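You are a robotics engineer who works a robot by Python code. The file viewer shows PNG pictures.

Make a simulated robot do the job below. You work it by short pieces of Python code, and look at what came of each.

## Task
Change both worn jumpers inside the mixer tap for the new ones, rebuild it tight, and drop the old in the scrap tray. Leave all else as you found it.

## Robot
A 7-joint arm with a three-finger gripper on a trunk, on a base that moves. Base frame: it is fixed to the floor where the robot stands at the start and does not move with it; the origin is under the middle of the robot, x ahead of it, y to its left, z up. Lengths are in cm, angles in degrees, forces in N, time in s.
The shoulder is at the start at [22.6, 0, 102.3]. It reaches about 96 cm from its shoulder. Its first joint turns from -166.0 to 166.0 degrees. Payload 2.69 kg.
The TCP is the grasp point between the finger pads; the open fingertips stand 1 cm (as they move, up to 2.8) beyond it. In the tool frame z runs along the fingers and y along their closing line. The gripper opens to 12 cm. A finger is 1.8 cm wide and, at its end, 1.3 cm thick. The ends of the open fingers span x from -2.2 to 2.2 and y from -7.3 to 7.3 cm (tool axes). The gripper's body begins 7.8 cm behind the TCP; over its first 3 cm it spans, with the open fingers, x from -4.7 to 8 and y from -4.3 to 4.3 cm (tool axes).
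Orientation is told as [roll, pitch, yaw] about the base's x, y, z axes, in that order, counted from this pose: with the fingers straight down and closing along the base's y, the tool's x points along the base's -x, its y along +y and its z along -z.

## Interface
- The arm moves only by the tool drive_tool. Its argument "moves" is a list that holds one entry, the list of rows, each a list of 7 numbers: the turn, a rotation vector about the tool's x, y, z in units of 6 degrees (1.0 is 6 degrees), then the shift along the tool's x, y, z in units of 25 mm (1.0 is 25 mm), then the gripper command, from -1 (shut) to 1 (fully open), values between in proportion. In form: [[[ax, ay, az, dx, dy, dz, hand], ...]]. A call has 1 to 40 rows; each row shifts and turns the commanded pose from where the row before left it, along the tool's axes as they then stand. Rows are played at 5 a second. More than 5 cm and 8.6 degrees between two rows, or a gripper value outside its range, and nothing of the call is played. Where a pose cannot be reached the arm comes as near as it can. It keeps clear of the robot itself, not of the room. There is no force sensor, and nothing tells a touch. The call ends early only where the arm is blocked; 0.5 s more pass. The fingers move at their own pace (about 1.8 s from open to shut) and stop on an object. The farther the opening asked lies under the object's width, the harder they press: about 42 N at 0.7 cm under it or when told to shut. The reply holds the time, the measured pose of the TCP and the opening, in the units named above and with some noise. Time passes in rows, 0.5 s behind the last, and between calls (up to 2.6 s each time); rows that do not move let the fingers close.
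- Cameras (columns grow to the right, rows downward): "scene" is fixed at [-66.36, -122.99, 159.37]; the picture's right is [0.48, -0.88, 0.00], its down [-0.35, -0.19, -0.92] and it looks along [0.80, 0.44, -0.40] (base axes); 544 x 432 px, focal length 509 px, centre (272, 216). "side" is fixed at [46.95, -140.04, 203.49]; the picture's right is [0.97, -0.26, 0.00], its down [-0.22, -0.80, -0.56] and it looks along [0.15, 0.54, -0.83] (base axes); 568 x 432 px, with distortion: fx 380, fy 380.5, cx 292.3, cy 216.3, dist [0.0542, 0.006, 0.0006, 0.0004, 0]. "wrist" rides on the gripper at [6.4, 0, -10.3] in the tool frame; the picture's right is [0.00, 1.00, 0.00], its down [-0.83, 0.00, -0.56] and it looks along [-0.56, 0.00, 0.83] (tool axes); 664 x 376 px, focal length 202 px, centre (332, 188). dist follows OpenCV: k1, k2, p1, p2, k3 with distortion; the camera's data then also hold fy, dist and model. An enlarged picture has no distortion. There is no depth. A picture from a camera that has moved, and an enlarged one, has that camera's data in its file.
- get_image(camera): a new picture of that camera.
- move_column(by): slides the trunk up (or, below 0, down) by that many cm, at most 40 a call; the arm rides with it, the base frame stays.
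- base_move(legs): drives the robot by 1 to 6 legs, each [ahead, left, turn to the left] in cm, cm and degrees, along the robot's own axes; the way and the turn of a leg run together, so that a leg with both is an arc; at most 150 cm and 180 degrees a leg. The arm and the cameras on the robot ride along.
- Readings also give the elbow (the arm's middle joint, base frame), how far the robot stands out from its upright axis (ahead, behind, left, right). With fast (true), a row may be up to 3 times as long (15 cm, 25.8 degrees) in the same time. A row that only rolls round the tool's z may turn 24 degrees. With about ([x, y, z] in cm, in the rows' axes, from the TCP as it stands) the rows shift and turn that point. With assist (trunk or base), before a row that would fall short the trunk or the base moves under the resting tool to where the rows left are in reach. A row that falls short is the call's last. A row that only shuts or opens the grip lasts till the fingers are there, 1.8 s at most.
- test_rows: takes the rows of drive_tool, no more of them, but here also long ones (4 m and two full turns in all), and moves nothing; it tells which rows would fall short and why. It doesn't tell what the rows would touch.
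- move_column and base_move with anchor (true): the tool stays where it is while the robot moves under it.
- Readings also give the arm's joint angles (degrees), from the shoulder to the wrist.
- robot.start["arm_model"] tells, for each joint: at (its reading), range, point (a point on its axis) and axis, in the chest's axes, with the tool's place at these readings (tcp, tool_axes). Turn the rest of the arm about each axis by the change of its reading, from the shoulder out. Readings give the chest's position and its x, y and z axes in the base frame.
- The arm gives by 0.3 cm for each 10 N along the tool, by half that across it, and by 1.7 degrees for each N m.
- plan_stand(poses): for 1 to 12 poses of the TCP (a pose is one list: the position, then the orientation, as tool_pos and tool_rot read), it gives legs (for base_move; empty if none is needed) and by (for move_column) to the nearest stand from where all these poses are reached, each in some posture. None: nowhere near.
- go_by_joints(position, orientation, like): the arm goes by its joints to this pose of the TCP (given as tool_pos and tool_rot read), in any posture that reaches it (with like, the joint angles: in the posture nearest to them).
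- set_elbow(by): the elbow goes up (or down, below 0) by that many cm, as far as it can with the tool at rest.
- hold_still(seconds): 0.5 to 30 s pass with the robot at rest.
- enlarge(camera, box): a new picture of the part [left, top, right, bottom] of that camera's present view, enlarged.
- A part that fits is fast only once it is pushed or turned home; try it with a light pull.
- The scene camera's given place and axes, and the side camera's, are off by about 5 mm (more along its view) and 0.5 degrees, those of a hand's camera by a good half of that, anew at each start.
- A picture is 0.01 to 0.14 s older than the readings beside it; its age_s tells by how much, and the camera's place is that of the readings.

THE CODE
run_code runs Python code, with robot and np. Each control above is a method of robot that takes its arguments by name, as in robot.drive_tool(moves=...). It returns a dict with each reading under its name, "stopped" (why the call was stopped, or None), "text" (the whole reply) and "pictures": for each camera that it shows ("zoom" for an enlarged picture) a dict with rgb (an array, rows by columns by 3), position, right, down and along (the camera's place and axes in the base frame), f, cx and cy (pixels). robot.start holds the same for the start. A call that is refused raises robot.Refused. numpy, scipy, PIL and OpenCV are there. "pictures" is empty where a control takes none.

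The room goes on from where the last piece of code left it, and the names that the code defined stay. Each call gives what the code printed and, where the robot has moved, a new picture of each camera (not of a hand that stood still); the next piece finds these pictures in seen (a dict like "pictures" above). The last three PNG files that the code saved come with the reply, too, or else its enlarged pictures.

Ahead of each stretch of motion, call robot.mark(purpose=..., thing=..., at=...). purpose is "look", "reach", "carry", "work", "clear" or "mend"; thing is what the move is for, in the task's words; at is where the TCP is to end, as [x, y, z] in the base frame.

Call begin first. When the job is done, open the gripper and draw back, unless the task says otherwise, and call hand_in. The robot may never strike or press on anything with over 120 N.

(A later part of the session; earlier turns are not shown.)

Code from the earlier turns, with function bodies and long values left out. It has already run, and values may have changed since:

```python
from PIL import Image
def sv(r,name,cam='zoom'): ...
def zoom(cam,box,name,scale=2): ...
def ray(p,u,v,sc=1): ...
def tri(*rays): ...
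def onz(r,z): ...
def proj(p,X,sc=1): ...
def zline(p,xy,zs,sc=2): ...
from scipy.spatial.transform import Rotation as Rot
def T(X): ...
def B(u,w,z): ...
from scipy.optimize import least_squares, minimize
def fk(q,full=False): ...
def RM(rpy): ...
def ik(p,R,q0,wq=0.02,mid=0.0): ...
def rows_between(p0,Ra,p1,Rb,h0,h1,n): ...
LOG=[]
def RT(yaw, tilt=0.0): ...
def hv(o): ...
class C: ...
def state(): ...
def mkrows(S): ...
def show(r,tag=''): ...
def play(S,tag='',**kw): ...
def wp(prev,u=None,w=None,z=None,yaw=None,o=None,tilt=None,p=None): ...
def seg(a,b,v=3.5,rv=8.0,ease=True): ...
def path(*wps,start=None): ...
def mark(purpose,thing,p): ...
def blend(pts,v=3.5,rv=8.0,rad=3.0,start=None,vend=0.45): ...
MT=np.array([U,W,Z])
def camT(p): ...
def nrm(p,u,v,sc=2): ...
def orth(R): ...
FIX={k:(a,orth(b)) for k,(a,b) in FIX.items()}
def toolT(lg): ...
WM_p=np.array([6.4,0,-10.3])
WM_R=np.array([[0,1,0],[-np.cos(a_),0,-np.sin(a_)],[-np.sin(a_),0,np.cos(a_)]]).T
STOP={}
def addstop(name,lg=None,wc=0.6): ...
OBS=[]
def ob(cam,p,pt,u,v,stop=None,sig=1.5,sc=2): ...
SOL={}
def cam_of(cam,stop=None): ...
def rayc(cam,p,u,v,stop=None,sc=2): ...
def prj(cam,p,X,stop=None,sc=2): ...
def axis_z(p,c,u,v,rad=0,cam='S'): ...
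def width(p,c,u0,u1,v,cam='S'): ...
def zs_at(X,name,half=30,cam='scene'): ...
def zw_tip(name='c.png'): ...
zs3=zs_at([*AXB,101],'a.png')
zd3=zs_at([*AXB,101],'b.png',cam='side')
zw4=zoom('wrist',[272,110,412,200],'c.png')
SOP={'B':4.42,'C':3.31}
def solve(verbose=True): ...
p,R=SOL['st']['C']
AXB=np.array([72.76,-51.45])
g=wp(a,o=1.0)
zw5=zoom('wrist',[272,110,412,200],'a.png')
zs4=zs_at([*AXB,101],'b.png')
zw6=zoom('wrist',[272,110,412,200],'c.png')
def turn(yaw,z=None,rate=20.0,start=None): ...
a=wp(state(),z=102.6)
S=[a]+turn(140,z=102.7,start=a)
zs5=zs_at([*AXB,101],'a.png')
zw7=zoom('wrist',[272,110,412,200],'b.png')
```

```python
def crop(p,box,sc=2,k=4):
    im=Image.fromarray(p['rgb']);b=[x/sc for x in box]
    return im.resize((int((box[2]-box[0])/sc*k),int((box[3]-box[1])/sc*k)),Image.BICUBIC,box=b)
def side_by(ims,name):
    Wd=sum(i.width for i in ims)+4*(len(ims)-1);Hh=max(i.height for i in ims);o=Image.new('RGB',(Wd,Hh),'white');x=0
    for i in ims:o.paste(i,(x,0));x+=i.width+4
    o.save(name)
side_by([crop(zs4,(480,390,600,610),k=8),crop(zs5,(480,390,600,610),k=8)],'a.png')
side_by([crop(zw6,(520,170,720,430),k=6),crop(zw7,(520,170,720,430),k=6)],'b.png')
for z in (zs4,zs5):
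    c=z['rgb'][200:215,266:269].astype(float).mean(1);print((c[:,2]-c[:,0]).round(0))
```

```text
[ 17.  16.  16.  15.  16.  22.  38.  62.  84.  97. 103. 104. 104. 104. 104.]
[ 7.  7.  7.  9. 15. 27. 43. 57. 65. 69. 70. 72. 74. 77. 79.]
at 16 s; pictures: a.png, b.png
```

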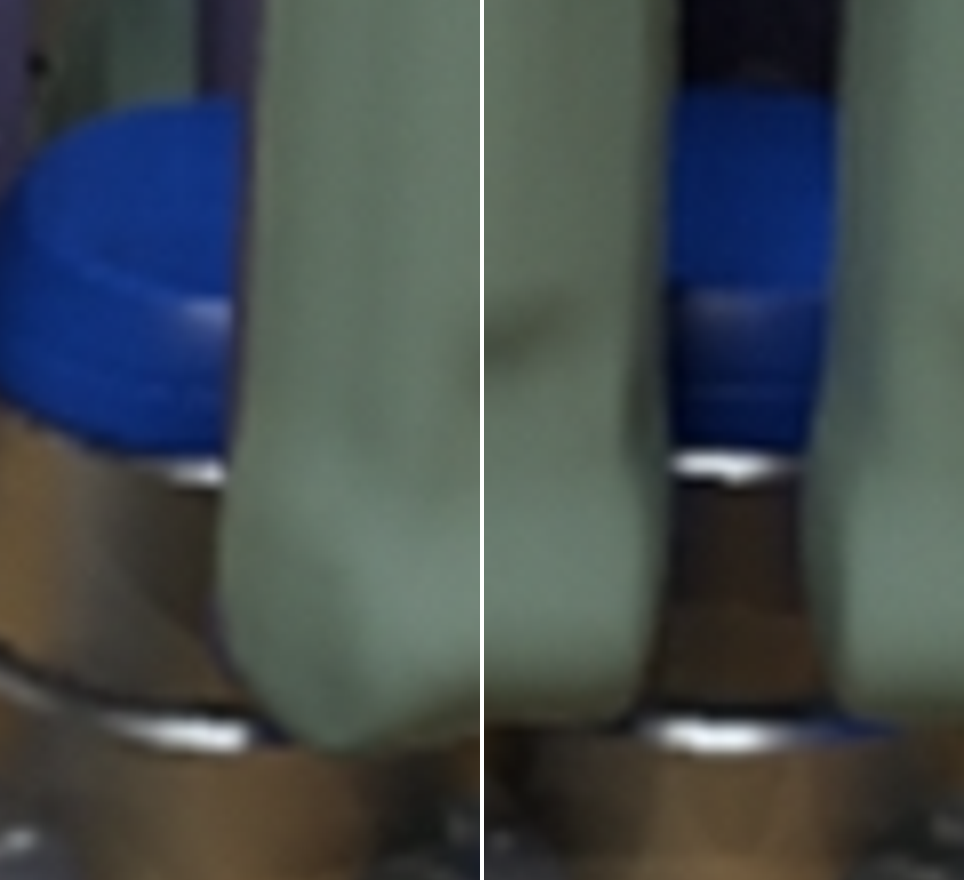

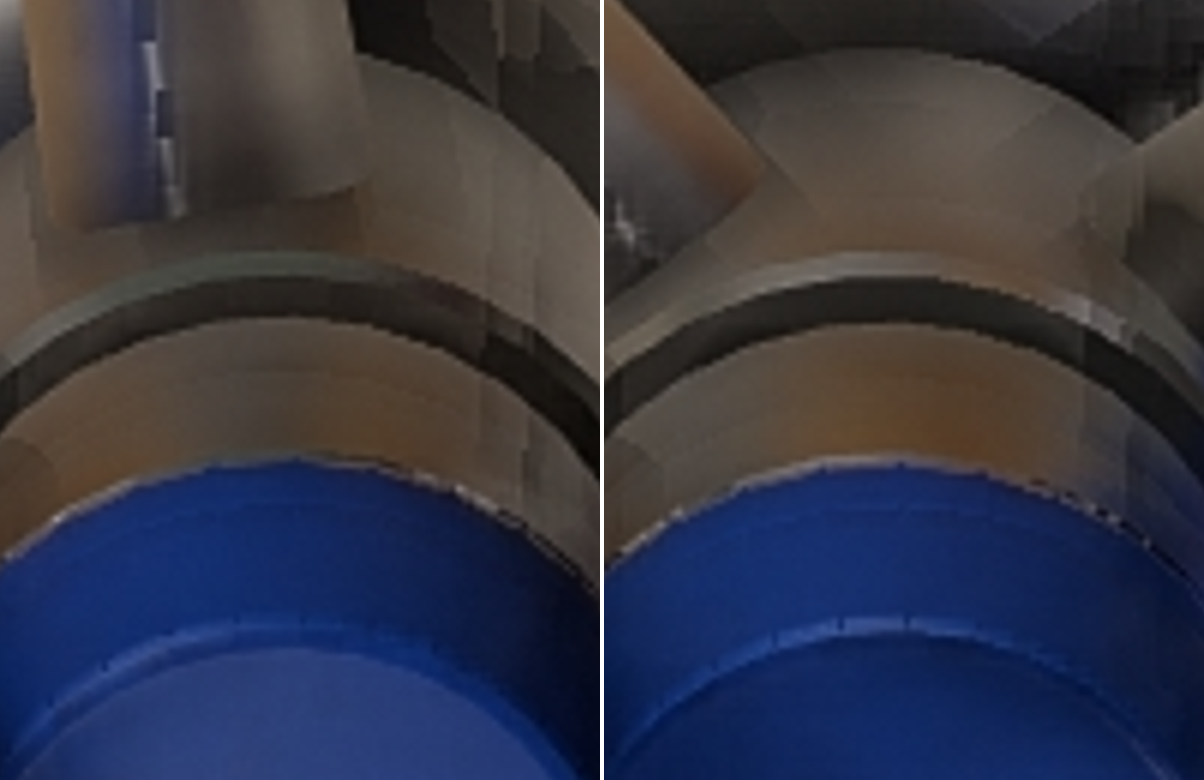

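```python
S=turn(315,z=102.8,rate=22)
r=play(S,'unscrew')
zs6=zs_at([*AXB,101],'a.png');zw8=zoom('wrist',[272,110,412,200],'b.png')
```

```text
unscrew t=18.5 cmd=[ 72.76 -51.45 102.8  315.     1.     0.  ] err=[ 0.03  0.02 -0.14] dR=[-0.35  0.21  0.2 ] open=1.97 q=[-40.1, 116.3, 81.8, 85.8, 63.6, 99.2, -162.2] elbow=[ 40. -38. 119.] stop=None
at 19 s; pictures: scene, wrist, side, a.png, b.png
```

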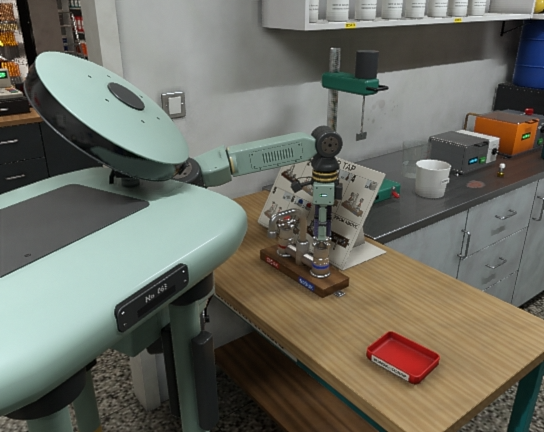

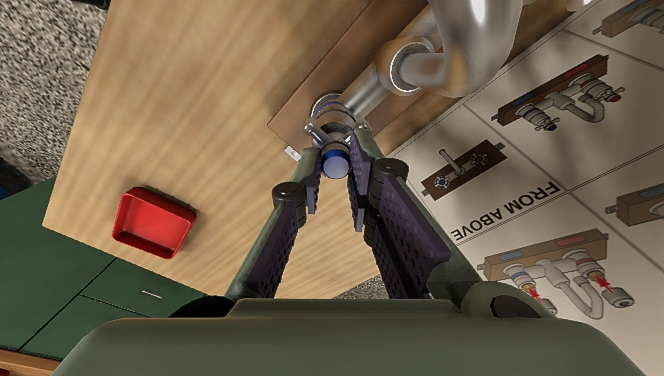

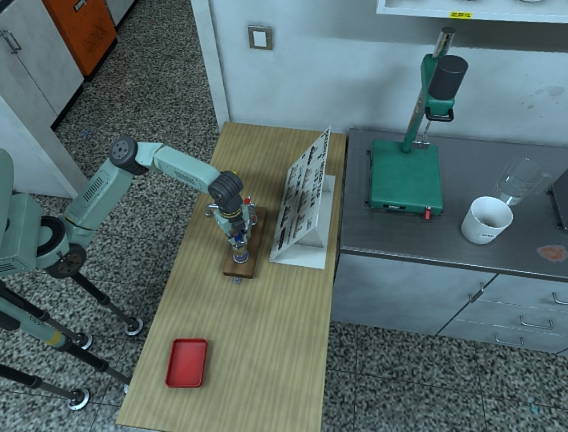

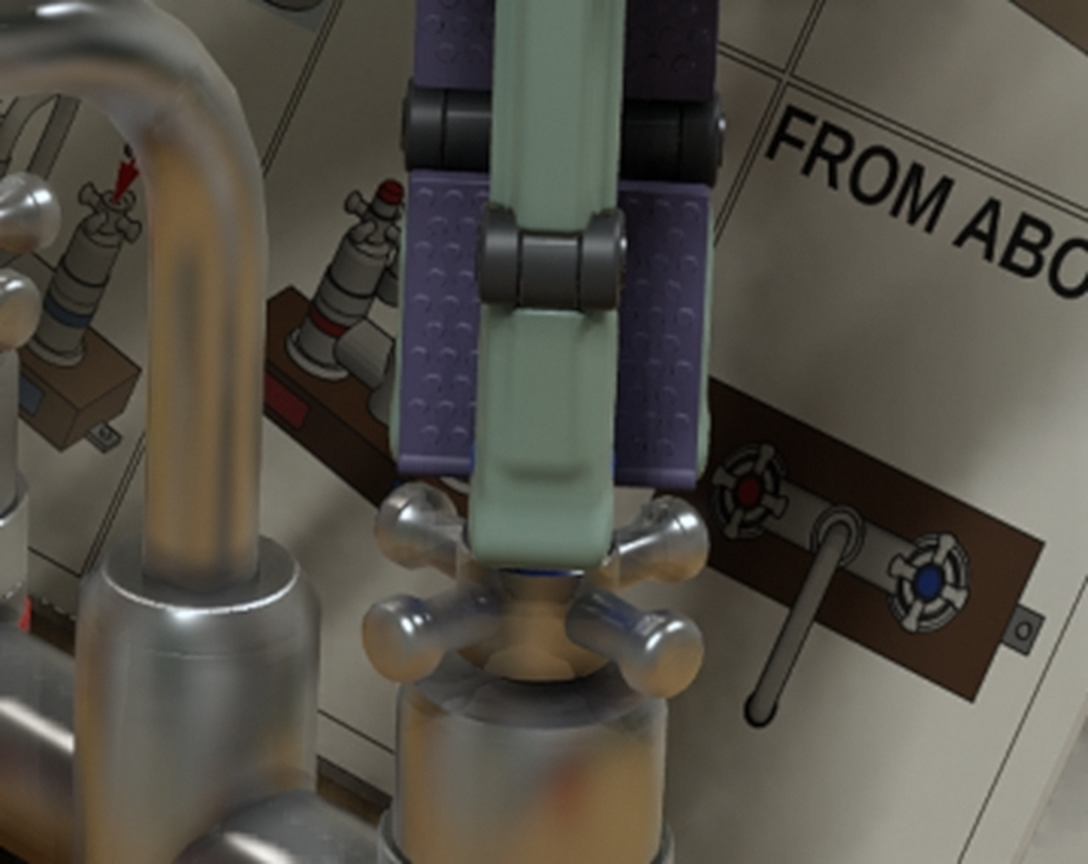

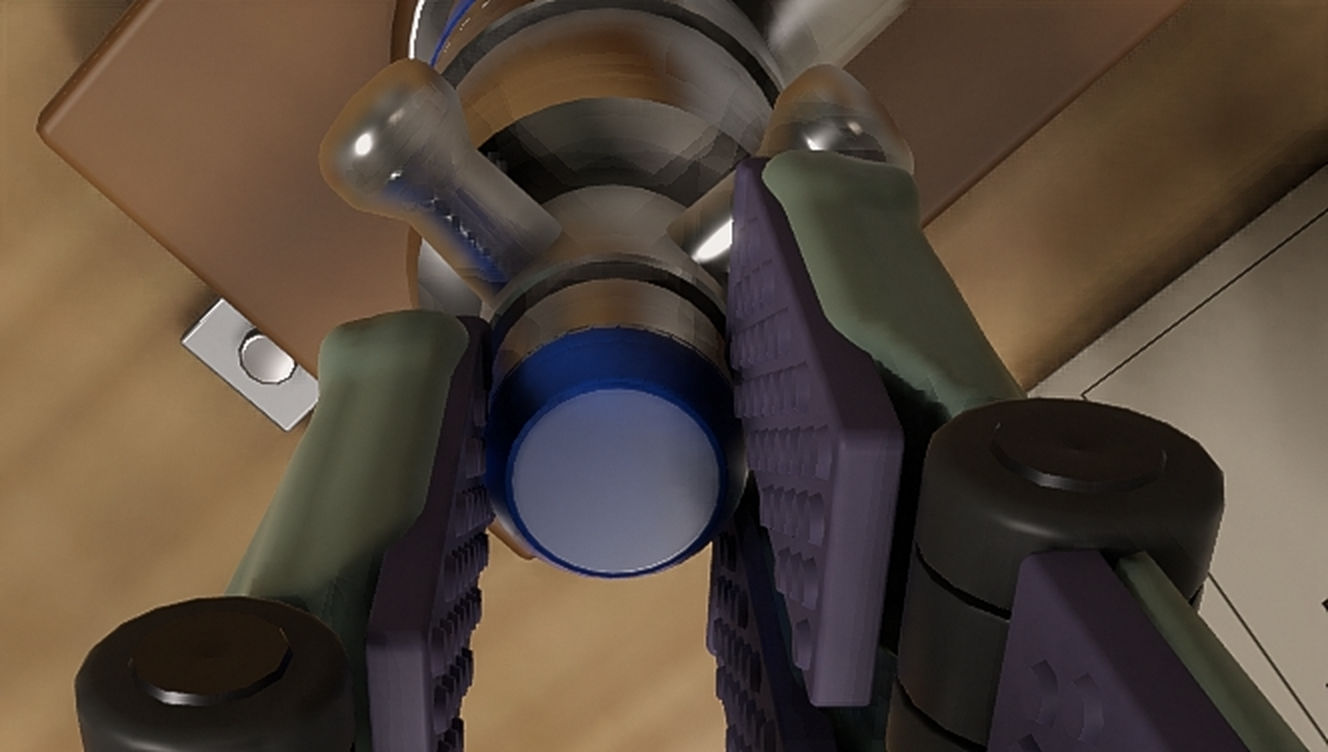

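```python
side_by([crop(z,(540,80,700,430),k=5) for z in (zw5,zw6,zw7,zw8)],'b.png')
zs7=zoom('scene',[311,228,331,244],'a.png')
ft=SOL['fing']
for nm,z,yaw,pts in [('zs4',zs4,-10,[((2.19,1.04,2.19),(382,518))]),('zs6',zs6,315,[((2.19,1.02,2.19),(399,474)),((-2.19,1.02,2.19),(695,488)),((2.19,1.2,-2.44),(411,172))])]:
    for X,uv in pts:
        Xw=np.array([*AXB,102.4])+MT@RT(yaw)@np.array(X)
        print(nm,prj('S',z,Xw)[0],uv,prj('S',z,Xw+[0,0,1])[0]-prj('S',z,Xw)[0])
for l in LOG[-5:]: print(l['r']['text'].replace('\n',' | '))
```

```text
zs4 [375.   509.74] (382, 518) [  2.07 -61.89]
zs6 [393.79 468.34] (399, 474) [  2.1  -61.43]
zs6 [692.96 484.18] (695, 488) [  3.   -61.61]
zs6 [404.26 175.85] (411, 172) [  2.16 -63.08]
time: 12.1 | tool_pos: [46.36, -76.01, 102.55] | tool_rot: [-0.2, -0.3, -33.4] | opening: 3.31 | joint angles: [-39.3, 110.3, 75.7, 86.5, 69.9, 104.3, 160.4] | elbow: [22.73, -49.88, 115.95] | joints allow a turn about the tool's z of: [10.0, -330.0] | trunk travel left (down, up): [-60.1, 1.2] | robot x, y, heading: [-27.94, -68.33, -0.6] | stands out: [79.5, 30.6, 30.6, 30.6] | chest position: [-15.34, -68.4, 102.42] | chest axes: [[0.9999, -0.0112, -0.0001], [0.0112, 0.9999, 0.0], [0.0001, 0.0, 1.0]]
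time: 13.3 | tool_pos: [46.41, -76.2, 102.39] | tool_rot: [-0.3, -0.4, -33.5] | opening: 2.02 | joint angles: [-39.1, 110.3, 75.7, 86.3, 69.9, 104.3, 160.4] | elbow: [22.82, -50.17, 115.79] | joints allow a turn about the tool's z of: [10.0, -330.0] | trunk travel left (down, up): [-60.1, 1.2] | robot x, y, heading: [-27.94, -68.33, -0.6] | stands out: [79.5, 30.6, 30.6, 30.6] | chest position: [-15.35, -68.42, 102.42] | chest axes: [[0.9999, -0.0113, 0.0001], [0.0113, 0.9999, 0.0001], [-0.0001, -0.0001, 1.0]]
time: 13.9 | tool_pos: [46.42, -76.2, 102.39] | tool_rot: [-0.1, -0.1, -33.4] | opening: 2.02 | joint angles: [-39.0, 110.4, 75.7, 86.2, 69.8, 104.4, 160.3] | elbow: [22.82, -50.17, 115.79] | joints allow a turn about the tool's z of: [10.0, -330.0] | trunk travel left (down, up): [-60.1, 1.2] | robot x, y, heading: [-27.94, -68.33, -0.6] | stands out: [79.6, 30.6, 30.6, 30.6] | chest position: [-15.3, -68.42, 102.39] | chest axes: [[0.9999, -0.0112, -0.0007], [0.0112, 0.9999, 0.0002], [0.0007, -0.0002, 1.0]]
time: 16.4 | tool_pos: [46.41, -75.91, 102.57] | tool_rot: [-0.1, 0.1, 117.0] | opening: 1.97 | joint angles: [-40.0, 114.9, 80.3, 86.3, 65.5, 100.3, 11.7] | elbow: [22.04, -50.92, 118.29] | joints allow a turn about the tool's z of: [160.0, -180.0] | trunk travel left (down, up): [-60.1, 1.2] | robot x, y, heading: [-27.94, -68.33, -0.6] | stands out: [79.6, 30.6, 30.6, 30.6] | chest position: [-15.34, -68.39, 102.44] | chest axes: [[0.9999, -0.0112, -0.0002], [0.0112, 0.9999, -0.0002], [0.0002, 0.0002, 1.0]]
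time: 18.5 | tool_pos: [46.38, -76.11, 102.66] | tool_rot: [-0.4, -0.1, -68.2] | opening: 1.97 | joint angles: [-40.1, 116.3, 81.8, 85.8, 63.6, 99.2, -162.2] | elbow: [21.57, -50.91, 119.09] | joints allow a turn about the tool's z of: [340.0, -10.0] | trunk travel left (down, up): [-60.1, 1.2] | robot x, y, heading: [-27.94, -68.33, -0.6] | stands out: [79.7, 30.6, 30.6, 30.6] | chest position: [-15.35, -68.42, 102.4] | chest axes: [[0.9999, -0.0112, 0.0], [0.0112, 0.9999, 0.0002], [0.0, -0.0002, 1.0]]
at 19 s; pictures: b.png, a.png
```

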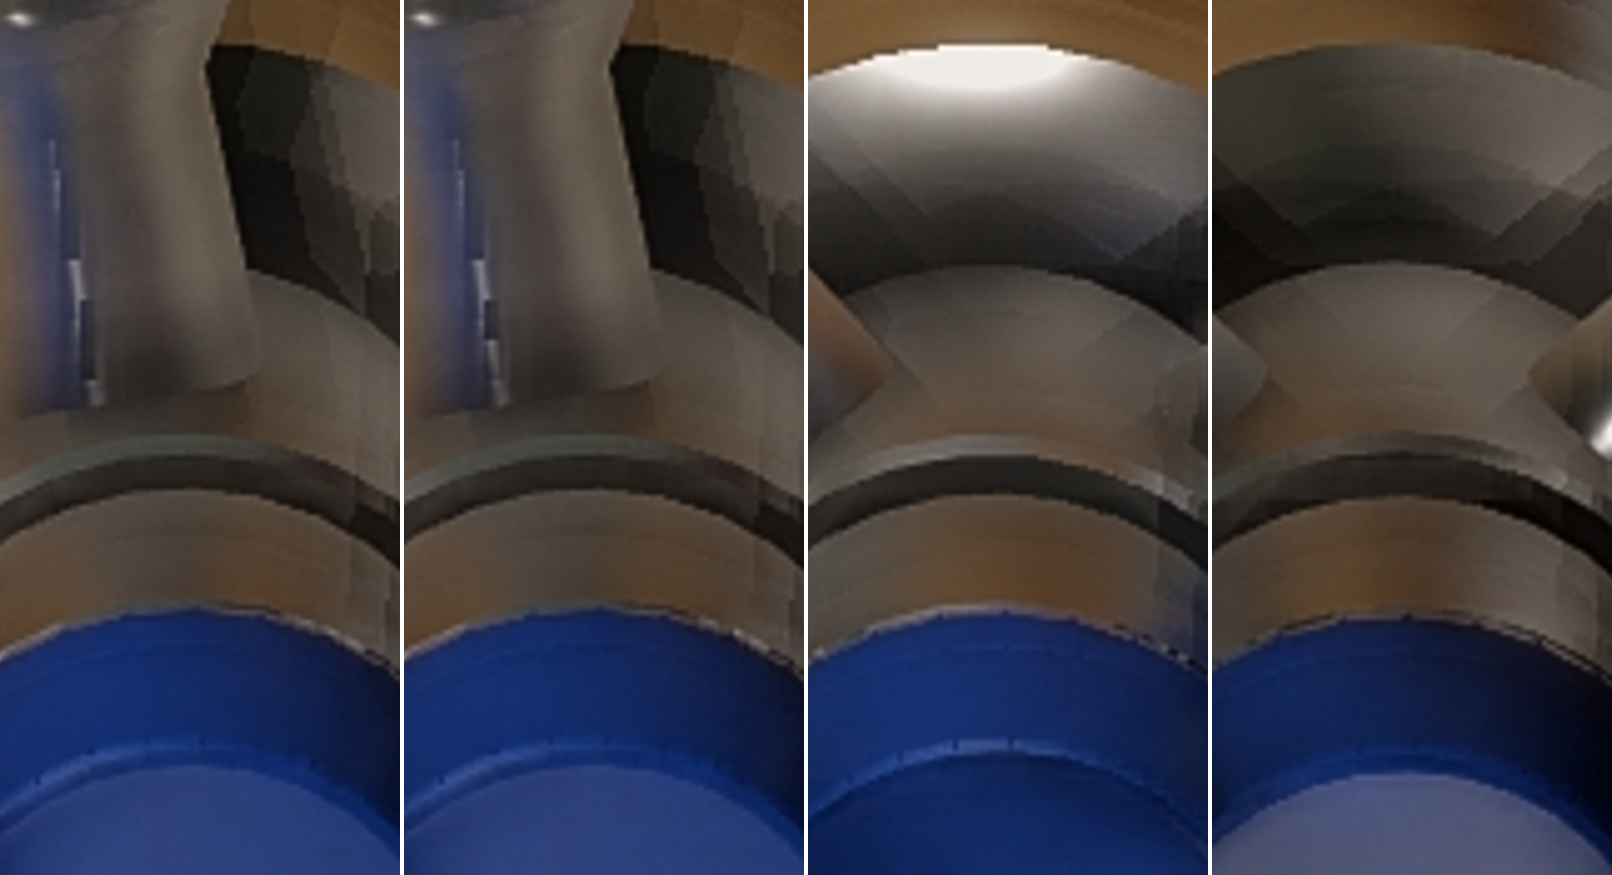

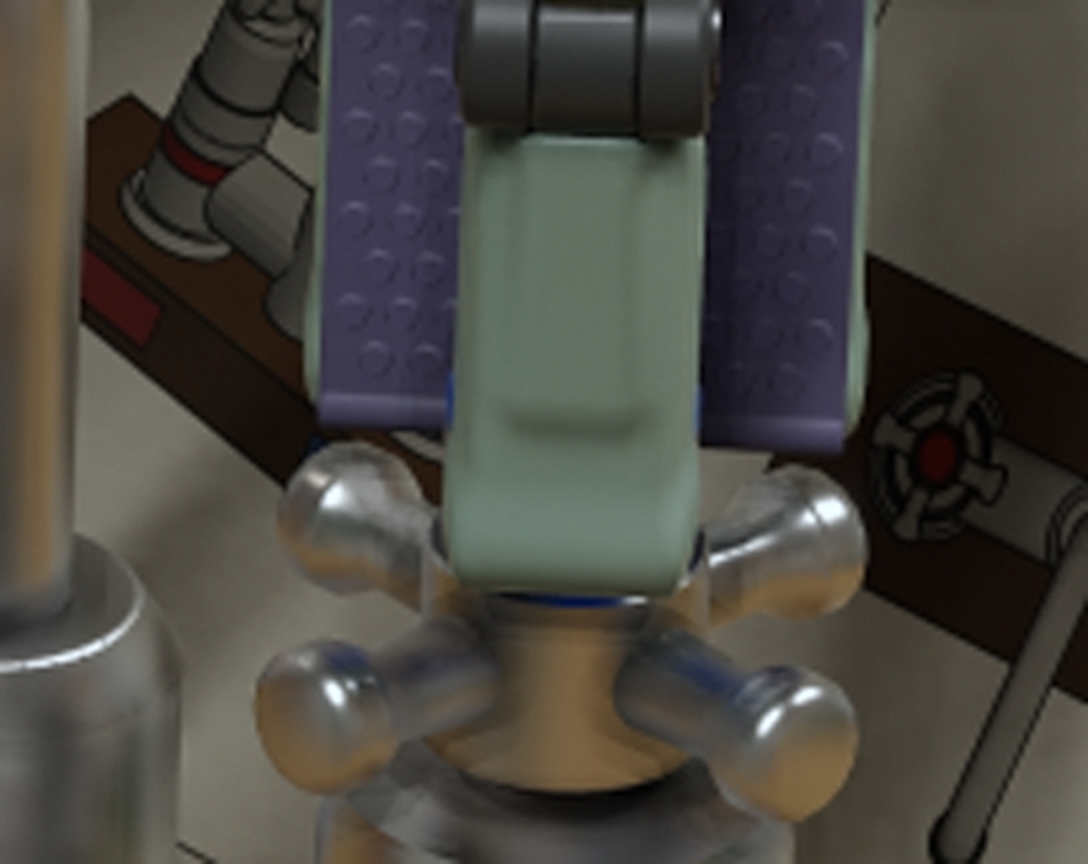

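```python
def chest(): 
    r=LOG[-1]['r'];print('  chest',r['chest position'],r['chest axes'][2],'fk',(T(np.array(r['chest position'])+np.array(r['chest axes']).T@fk(np.array(r['joint angles']))[0])))
g=state()
r=play([wp(g,z=103.0),wp(g,z=103.2)],'lift?');chest()
zs7=zs_at([*AXB,101],'a.png');zw9=zoom('wrist',[272,110,412,200],'b.png')
for l in LOG[-7:]:
    rr=l['r'];A=np.array(rr['chest axes']);print(l['tag'],l['cmd'][:3],l['p'],T(np.array(rr['chest position'])+A@fk(np.array(rr['joint angles']))[0]))
```

```text
lift? t=19.1 cmd=[ 72.76 -51.45 103.2  315.     1.     0.  ] err=[ 0.02  0.02 -0.54] dR=[-0.35  0.21  0.2 ] open=1.97 q=[-40.3, 116.4, 81.7, 86.0, 63.5, 99.2, -162.3] elbow=[ 40. -38. 119.] stop=None
  chest [-15.29, -68.43, 102.39] [0.0008, -0.0003, 1.0] fk [ 72.78 -51.41 102.56]
pre [ 68.  -52.3 107.5] [ 67.94 -52.29 107.68] [ 67.64 -51.08 107.62]
capB_pre [ 72.7  -51.39 102.4 ] [ 72.73 -51.35 102.55] [ 72.36 -49.97 102.45]
gripcap [ 72.76 -51.45 102.4 ] [ 72.86 -51.5  102.39] [ 72.46 -50.07 102.48]
pull [ 72.76 -51.45 102.9 ] [ 72.86 -51.5  102.39] [ 72.5  -50.12 102.58]
unscrew [ 72.76 -51.45 102.7 ] [ 72.74 -51.24 102.57] [ 72.42 -50.03 102.53]
unscrew [ 72.76 -51.45 102.8 ] [ 72.79 -51.43 102.66] [ 72.43 -50.1  102.55]
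lift? [ 72.76 -51.45 103.2 ] [ 72.78 -51.43 102.66] [ 72.37 -50.06 102.66]
at 19 s; pictures: scene, wrist, side, a.png, b.png
```

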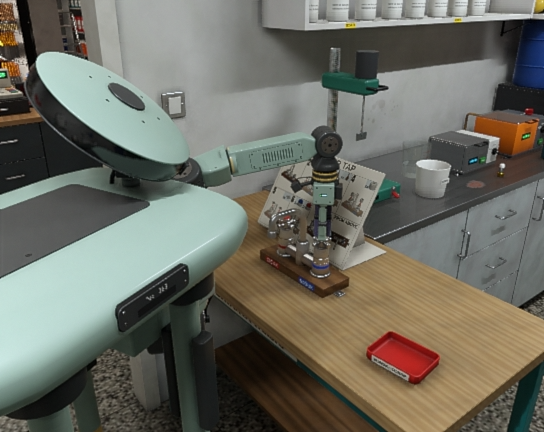

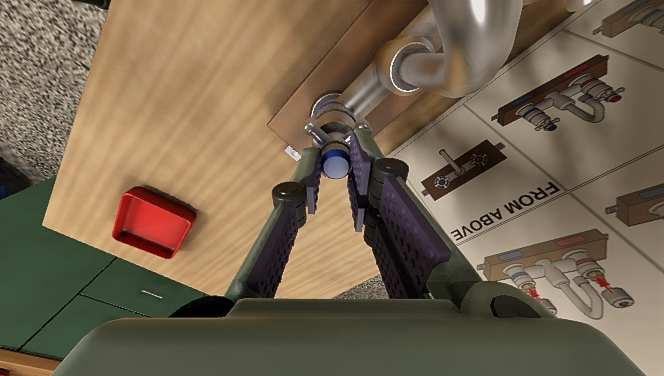

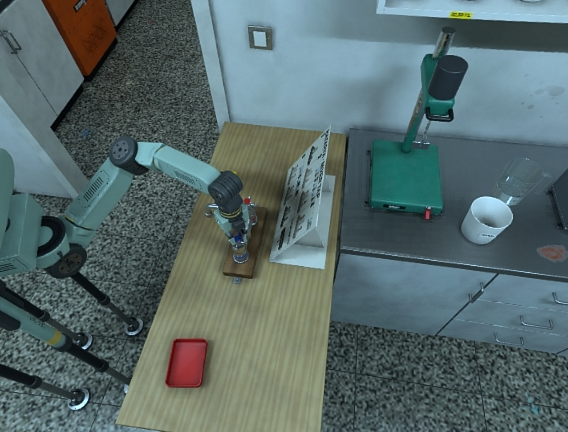

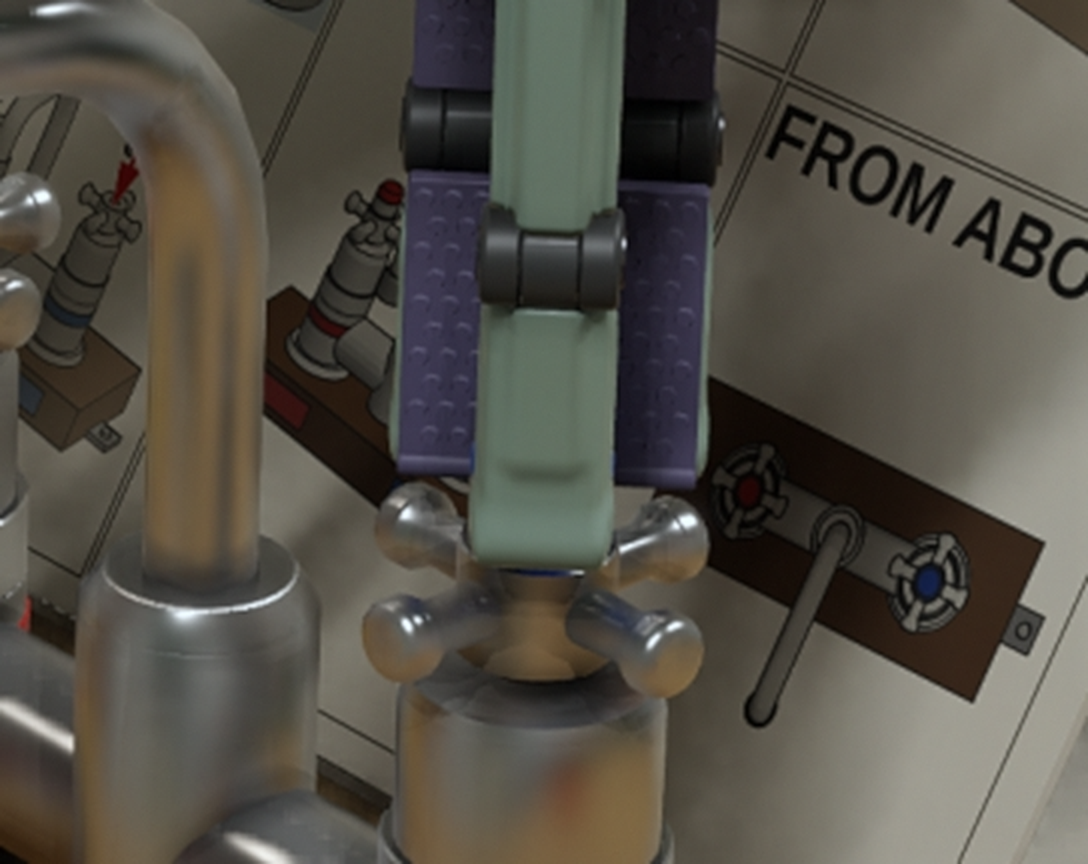

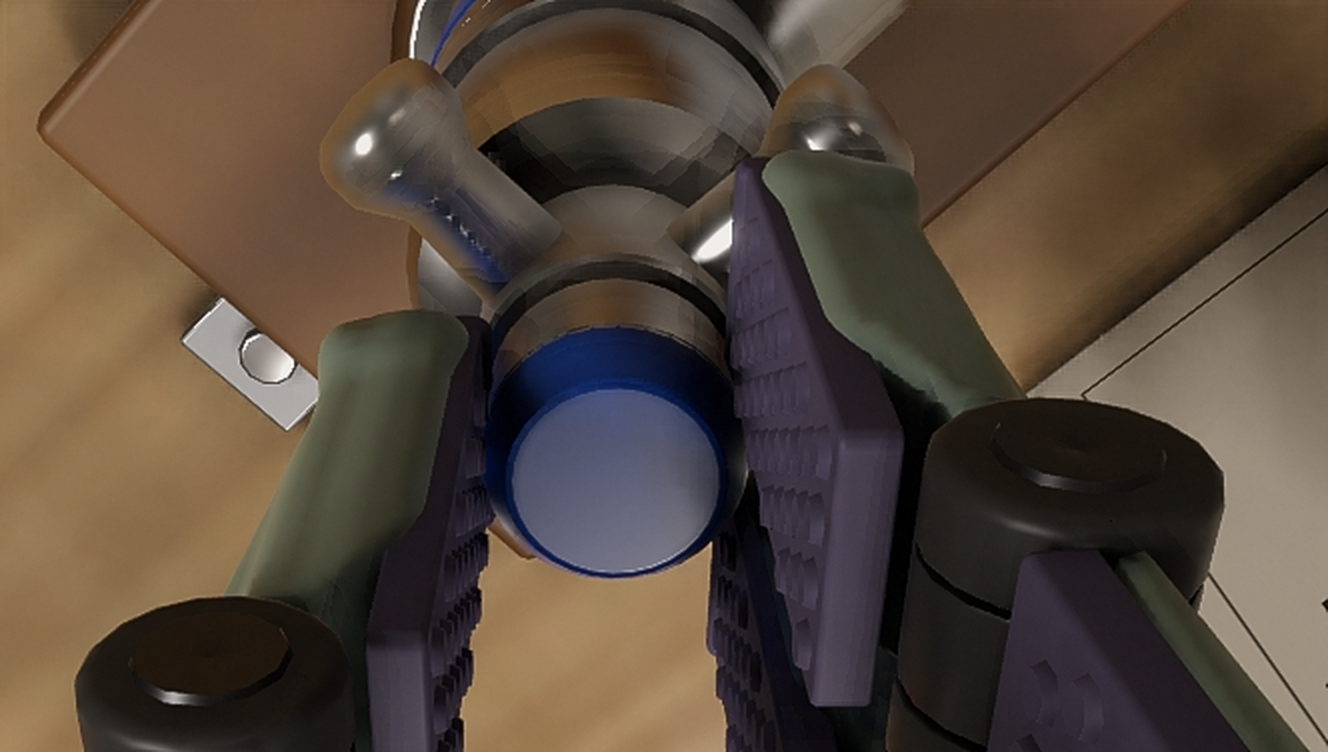

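```python
def stroke_back(yaw,z,oopen,ogrip,start=None,ngrip=2):
    a=wp(state() if start is None else start,z=z,o=oopen)
    S=[a,a]+turn(yaw,start=a,rate=23.5)
    g=wp(S[-1],o=ogrip)
    return S+[S[-1]]+[g]*ngrip
S=stroke_back(-14,102.45,2.9,1.0)
r=play(S,'regrip');chest()
zs8=zs_at([*AXB,101],'a.png')
a=wp(state(),z=102.75)
r=play([a]+turn(150,z=102.8,start=a,rate=22),'unscrew');chest()
zs9=zs_at([*AXB,101],'b.png');zw10=zoom('wrist',[272,110,412,200],'c.png')
```

```text
regrip t=24.1 cmd=[ 72.76 -51.45 102.45 -14.     1.     0.  ] err=[ 0.13  0.03 -0.03] dR=[-0.22 -0.05 -0.1 ] open=2.01 q=[-37.4, 105.4, 70.9, 86.1, 74.8, 109.3, 162.9] elbow=[ 42. -37. 113.] stop=None
  chest [-15.35, -68.42, 102.38] [0.0, -0.0001, 1.0] fk [ 72.87 -51.42 102.36]
unscrew t=26.5 cmd=[ 72.76 -51.45 102.8  150.     1.     0.  ] err=[ 0.    0.21 -0.27] dR=[-0.02  0.36  0.  ] open=1.95 q=[-40.0, 115.3, 80.7, 86.0, 64.8, 100.3, 2.5] elbow=[ 40. -38. 118.] stop=None
  chest [-15.24, -68.37, 102.32] [0.0004, -0.0001, 1.0] fk [ 72.82 -51.29 102.45]
at 26 s; pictures: scene, wrist, side, a.png, b.png, c.png
```

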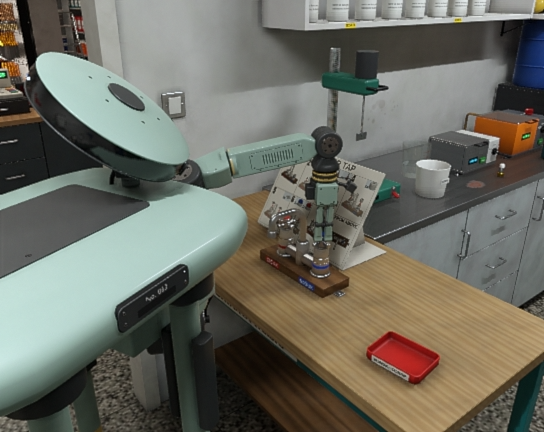

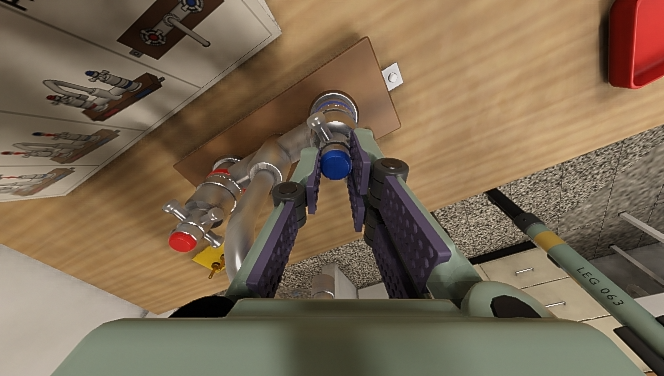

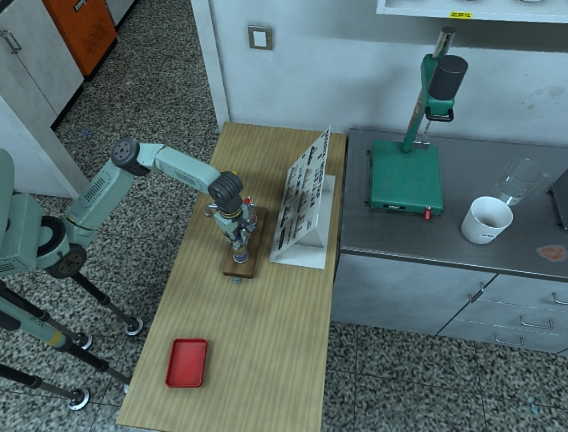

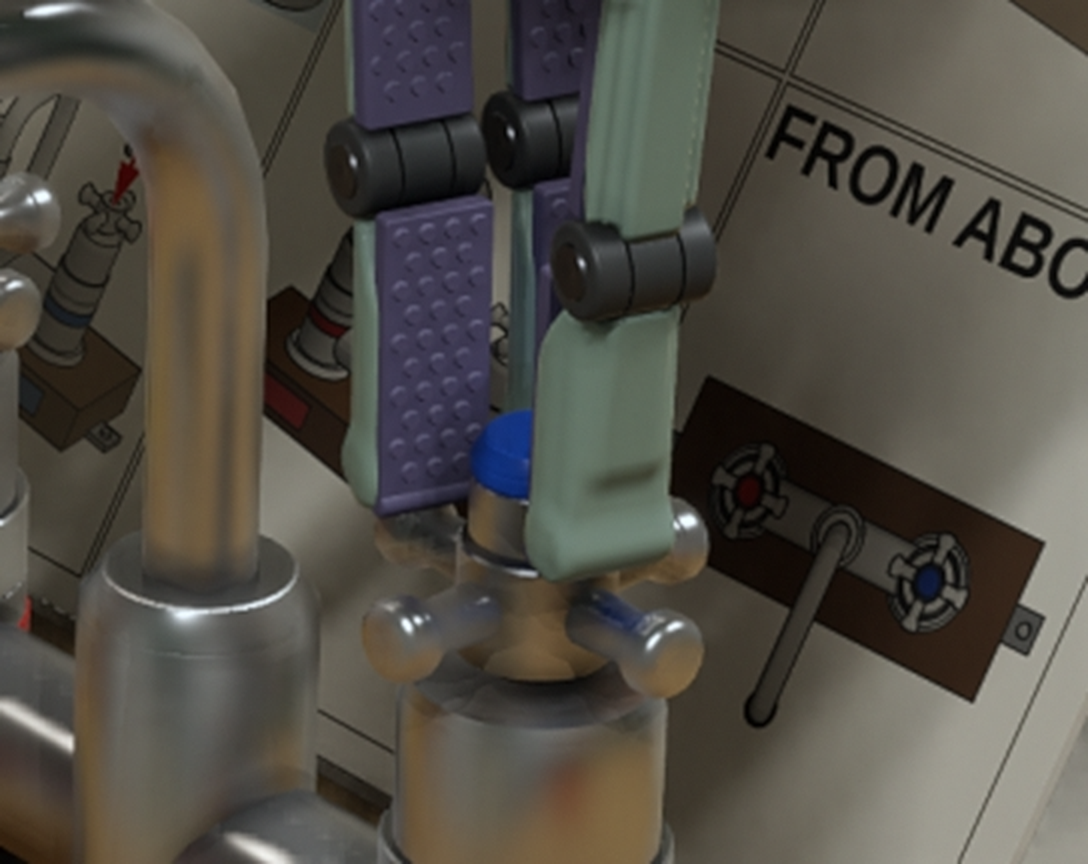

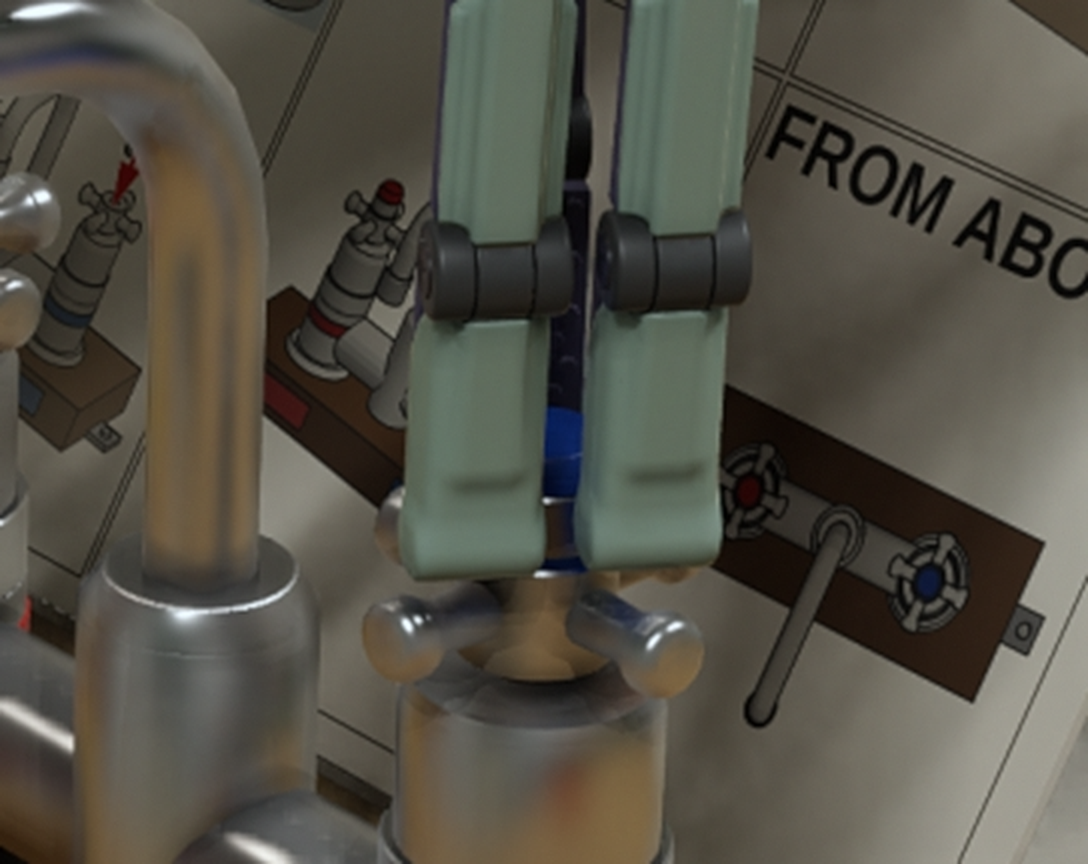

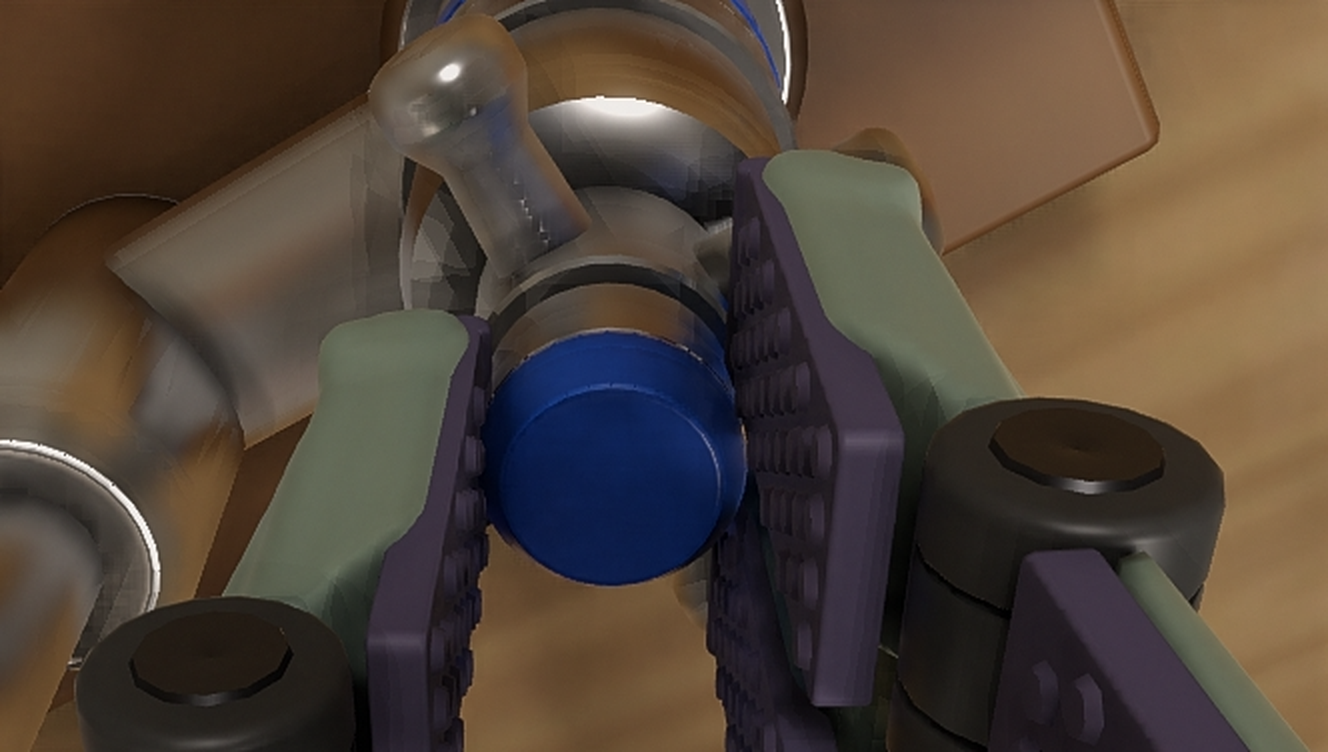

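```python
r=play(turn(315,z=103.05,rate=22),'unscrew');chest()
zs10=zs_at([*AXB,101],'b.png');zw11=zoom('wrist',[272,110,412,200],'c.png')
```

```text
unscrew t=28.8 cmd=[ 72.76 -51.45 103.05 315.     1.     0.  ] err=[ 0.09 -0.08 -0.5 ] dR=[-0.07  0.07  0.5 ] open=1.95 q=[-40.6, 118.9, 84.2, 86.2, 61.2, 96.8, -161.4] elbow=[ 40. -38. 121.] stop=None
  chest [-15.43, -68.39, 102.38] [0.0008, -0.0002, 1.0] fk [ 72.7  -51.51 102.51]
at 29 s; pictures: scene, wrist, side, b.png, c.png
```

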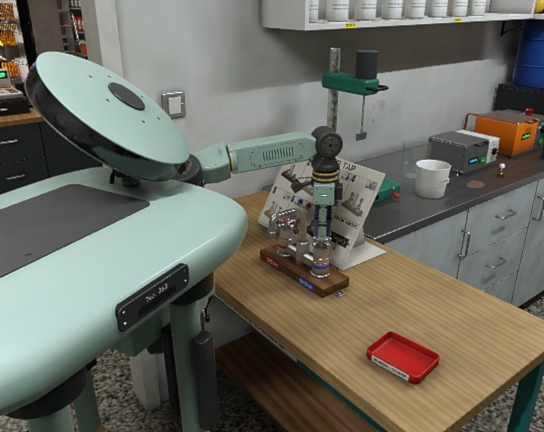

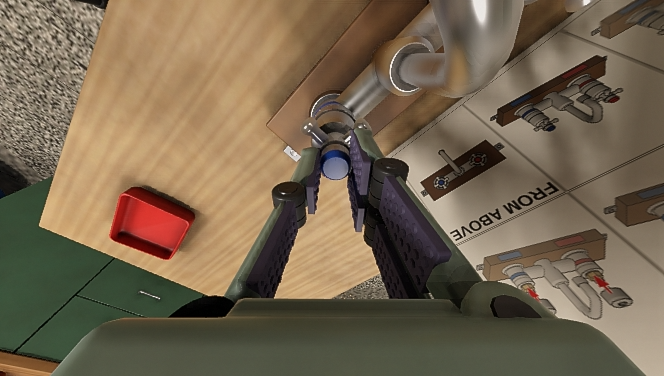

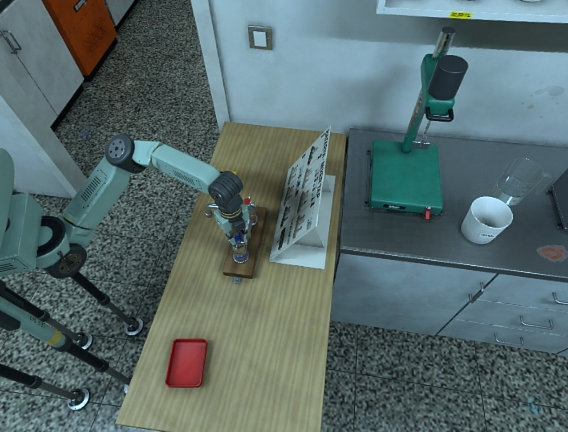

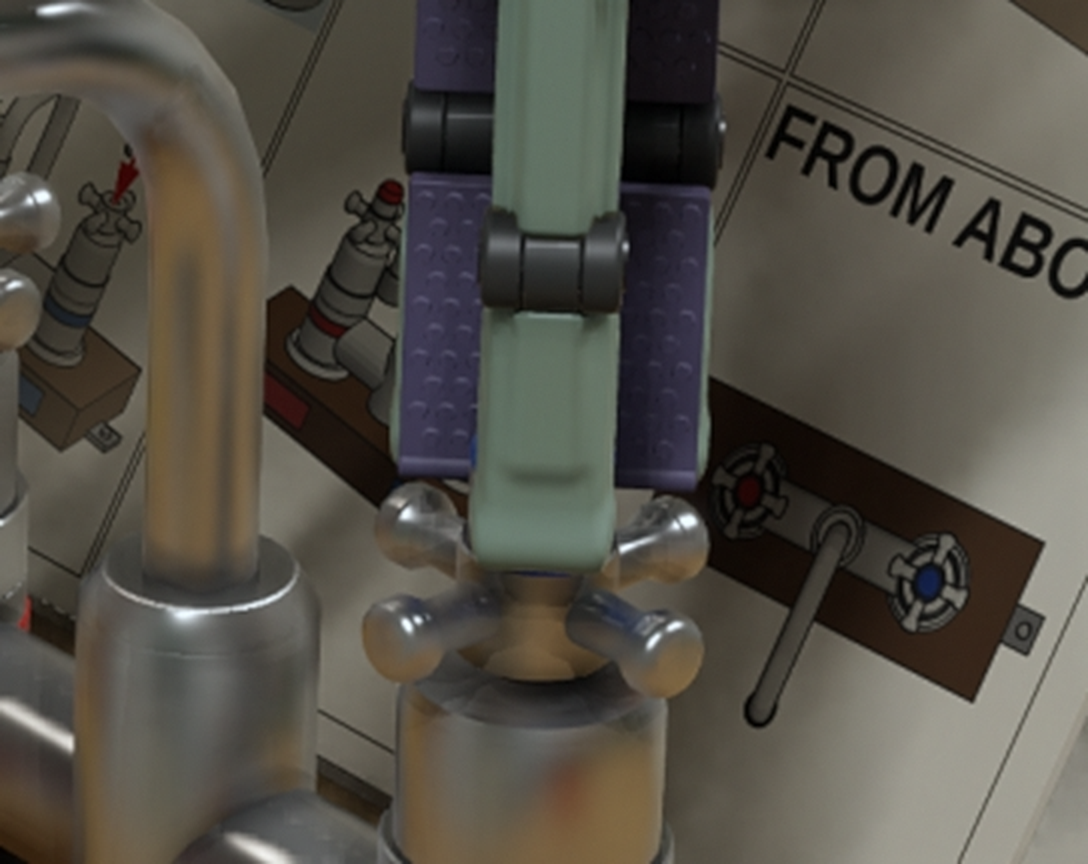

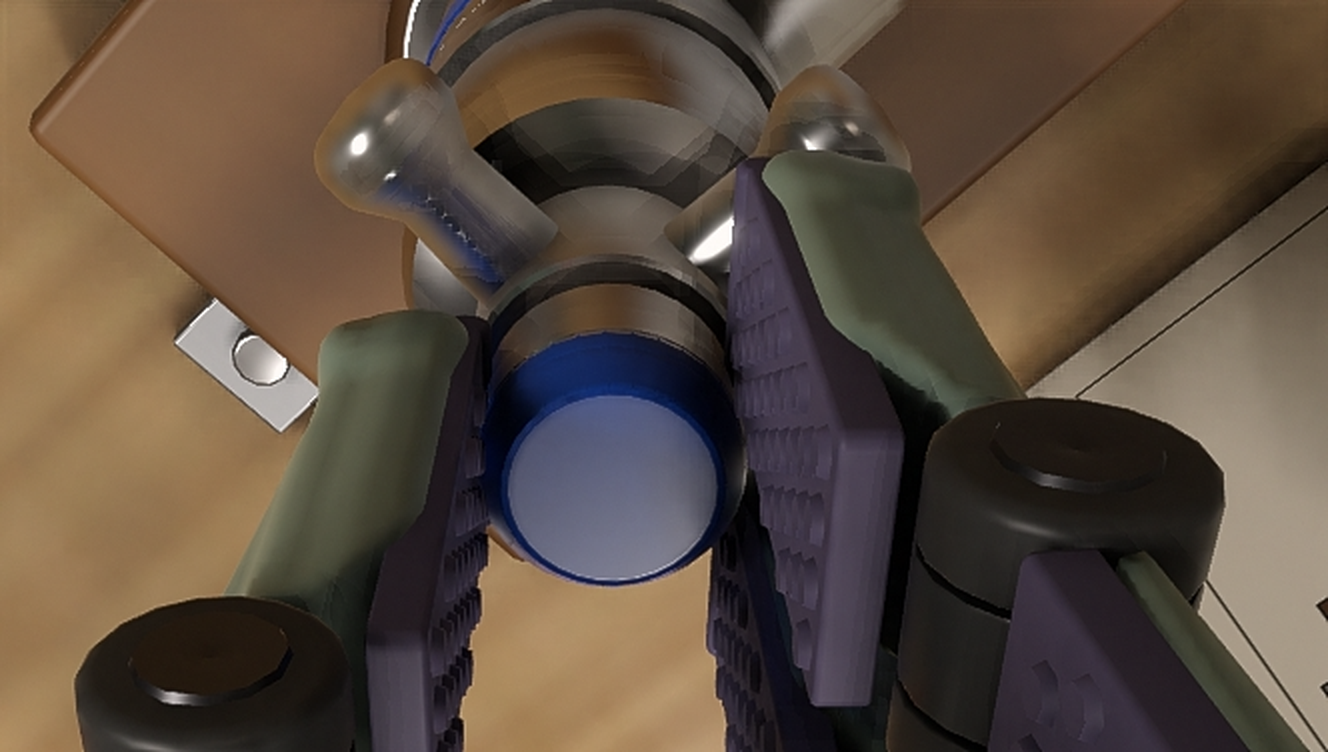

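```python
S=stroke_back(-14,102.55,2.9,1.0)
r=play(S,'regrip');chest()
zs8=zs_at([*AXB,101],'a.png')
a=wp(state(),z=102.9)
r=play([a]+turn(130,z=103.0,start=a,rate=22),'unscrew');chest()
zs9=zs_at([*AXB,101],'b.png');zw10=zoom('wrist',[272,110,412,200],'c.png')
```

```text
regrip t=33.7 cmd=[ 72.76 -51.45 102.55 -14.     1.     0.  ] err=[ 0.   -0.01  0.02] dR=[-0.51  0.02  0.1 ] open=2.0 q=[-37.8, 107.3, 72.5, 85.7, 72.8, 107.7, 163.3] elbow=[ 42. -37. 114.] stop=None
  chest [-15.38, -68.43, 102.34] [-0.0001, -0.0001, 1.0] fk [ 72.92 -51.55 102.61]
unscrew t=35.9 cmd=[ 72.76 -51.45 103.   130.     1.     0.  ] err=[ 0.05  0.06 -0.37] dR=[0.  0.  0.1] open=2.0 q=[-40.1, 115.5, 80.7, 86.1, 64.8, 100.1, 22.2] elbow=[ 40. -38. 119.] stop=None
  chest [-15.31, -68.42, 102.44] [0.0007, -0.0002, 1.0] fk [ 72.8  -51.36 102.64]
at 36 s; pictures: scene, wrist, side, a.png, b.png, c.png
```

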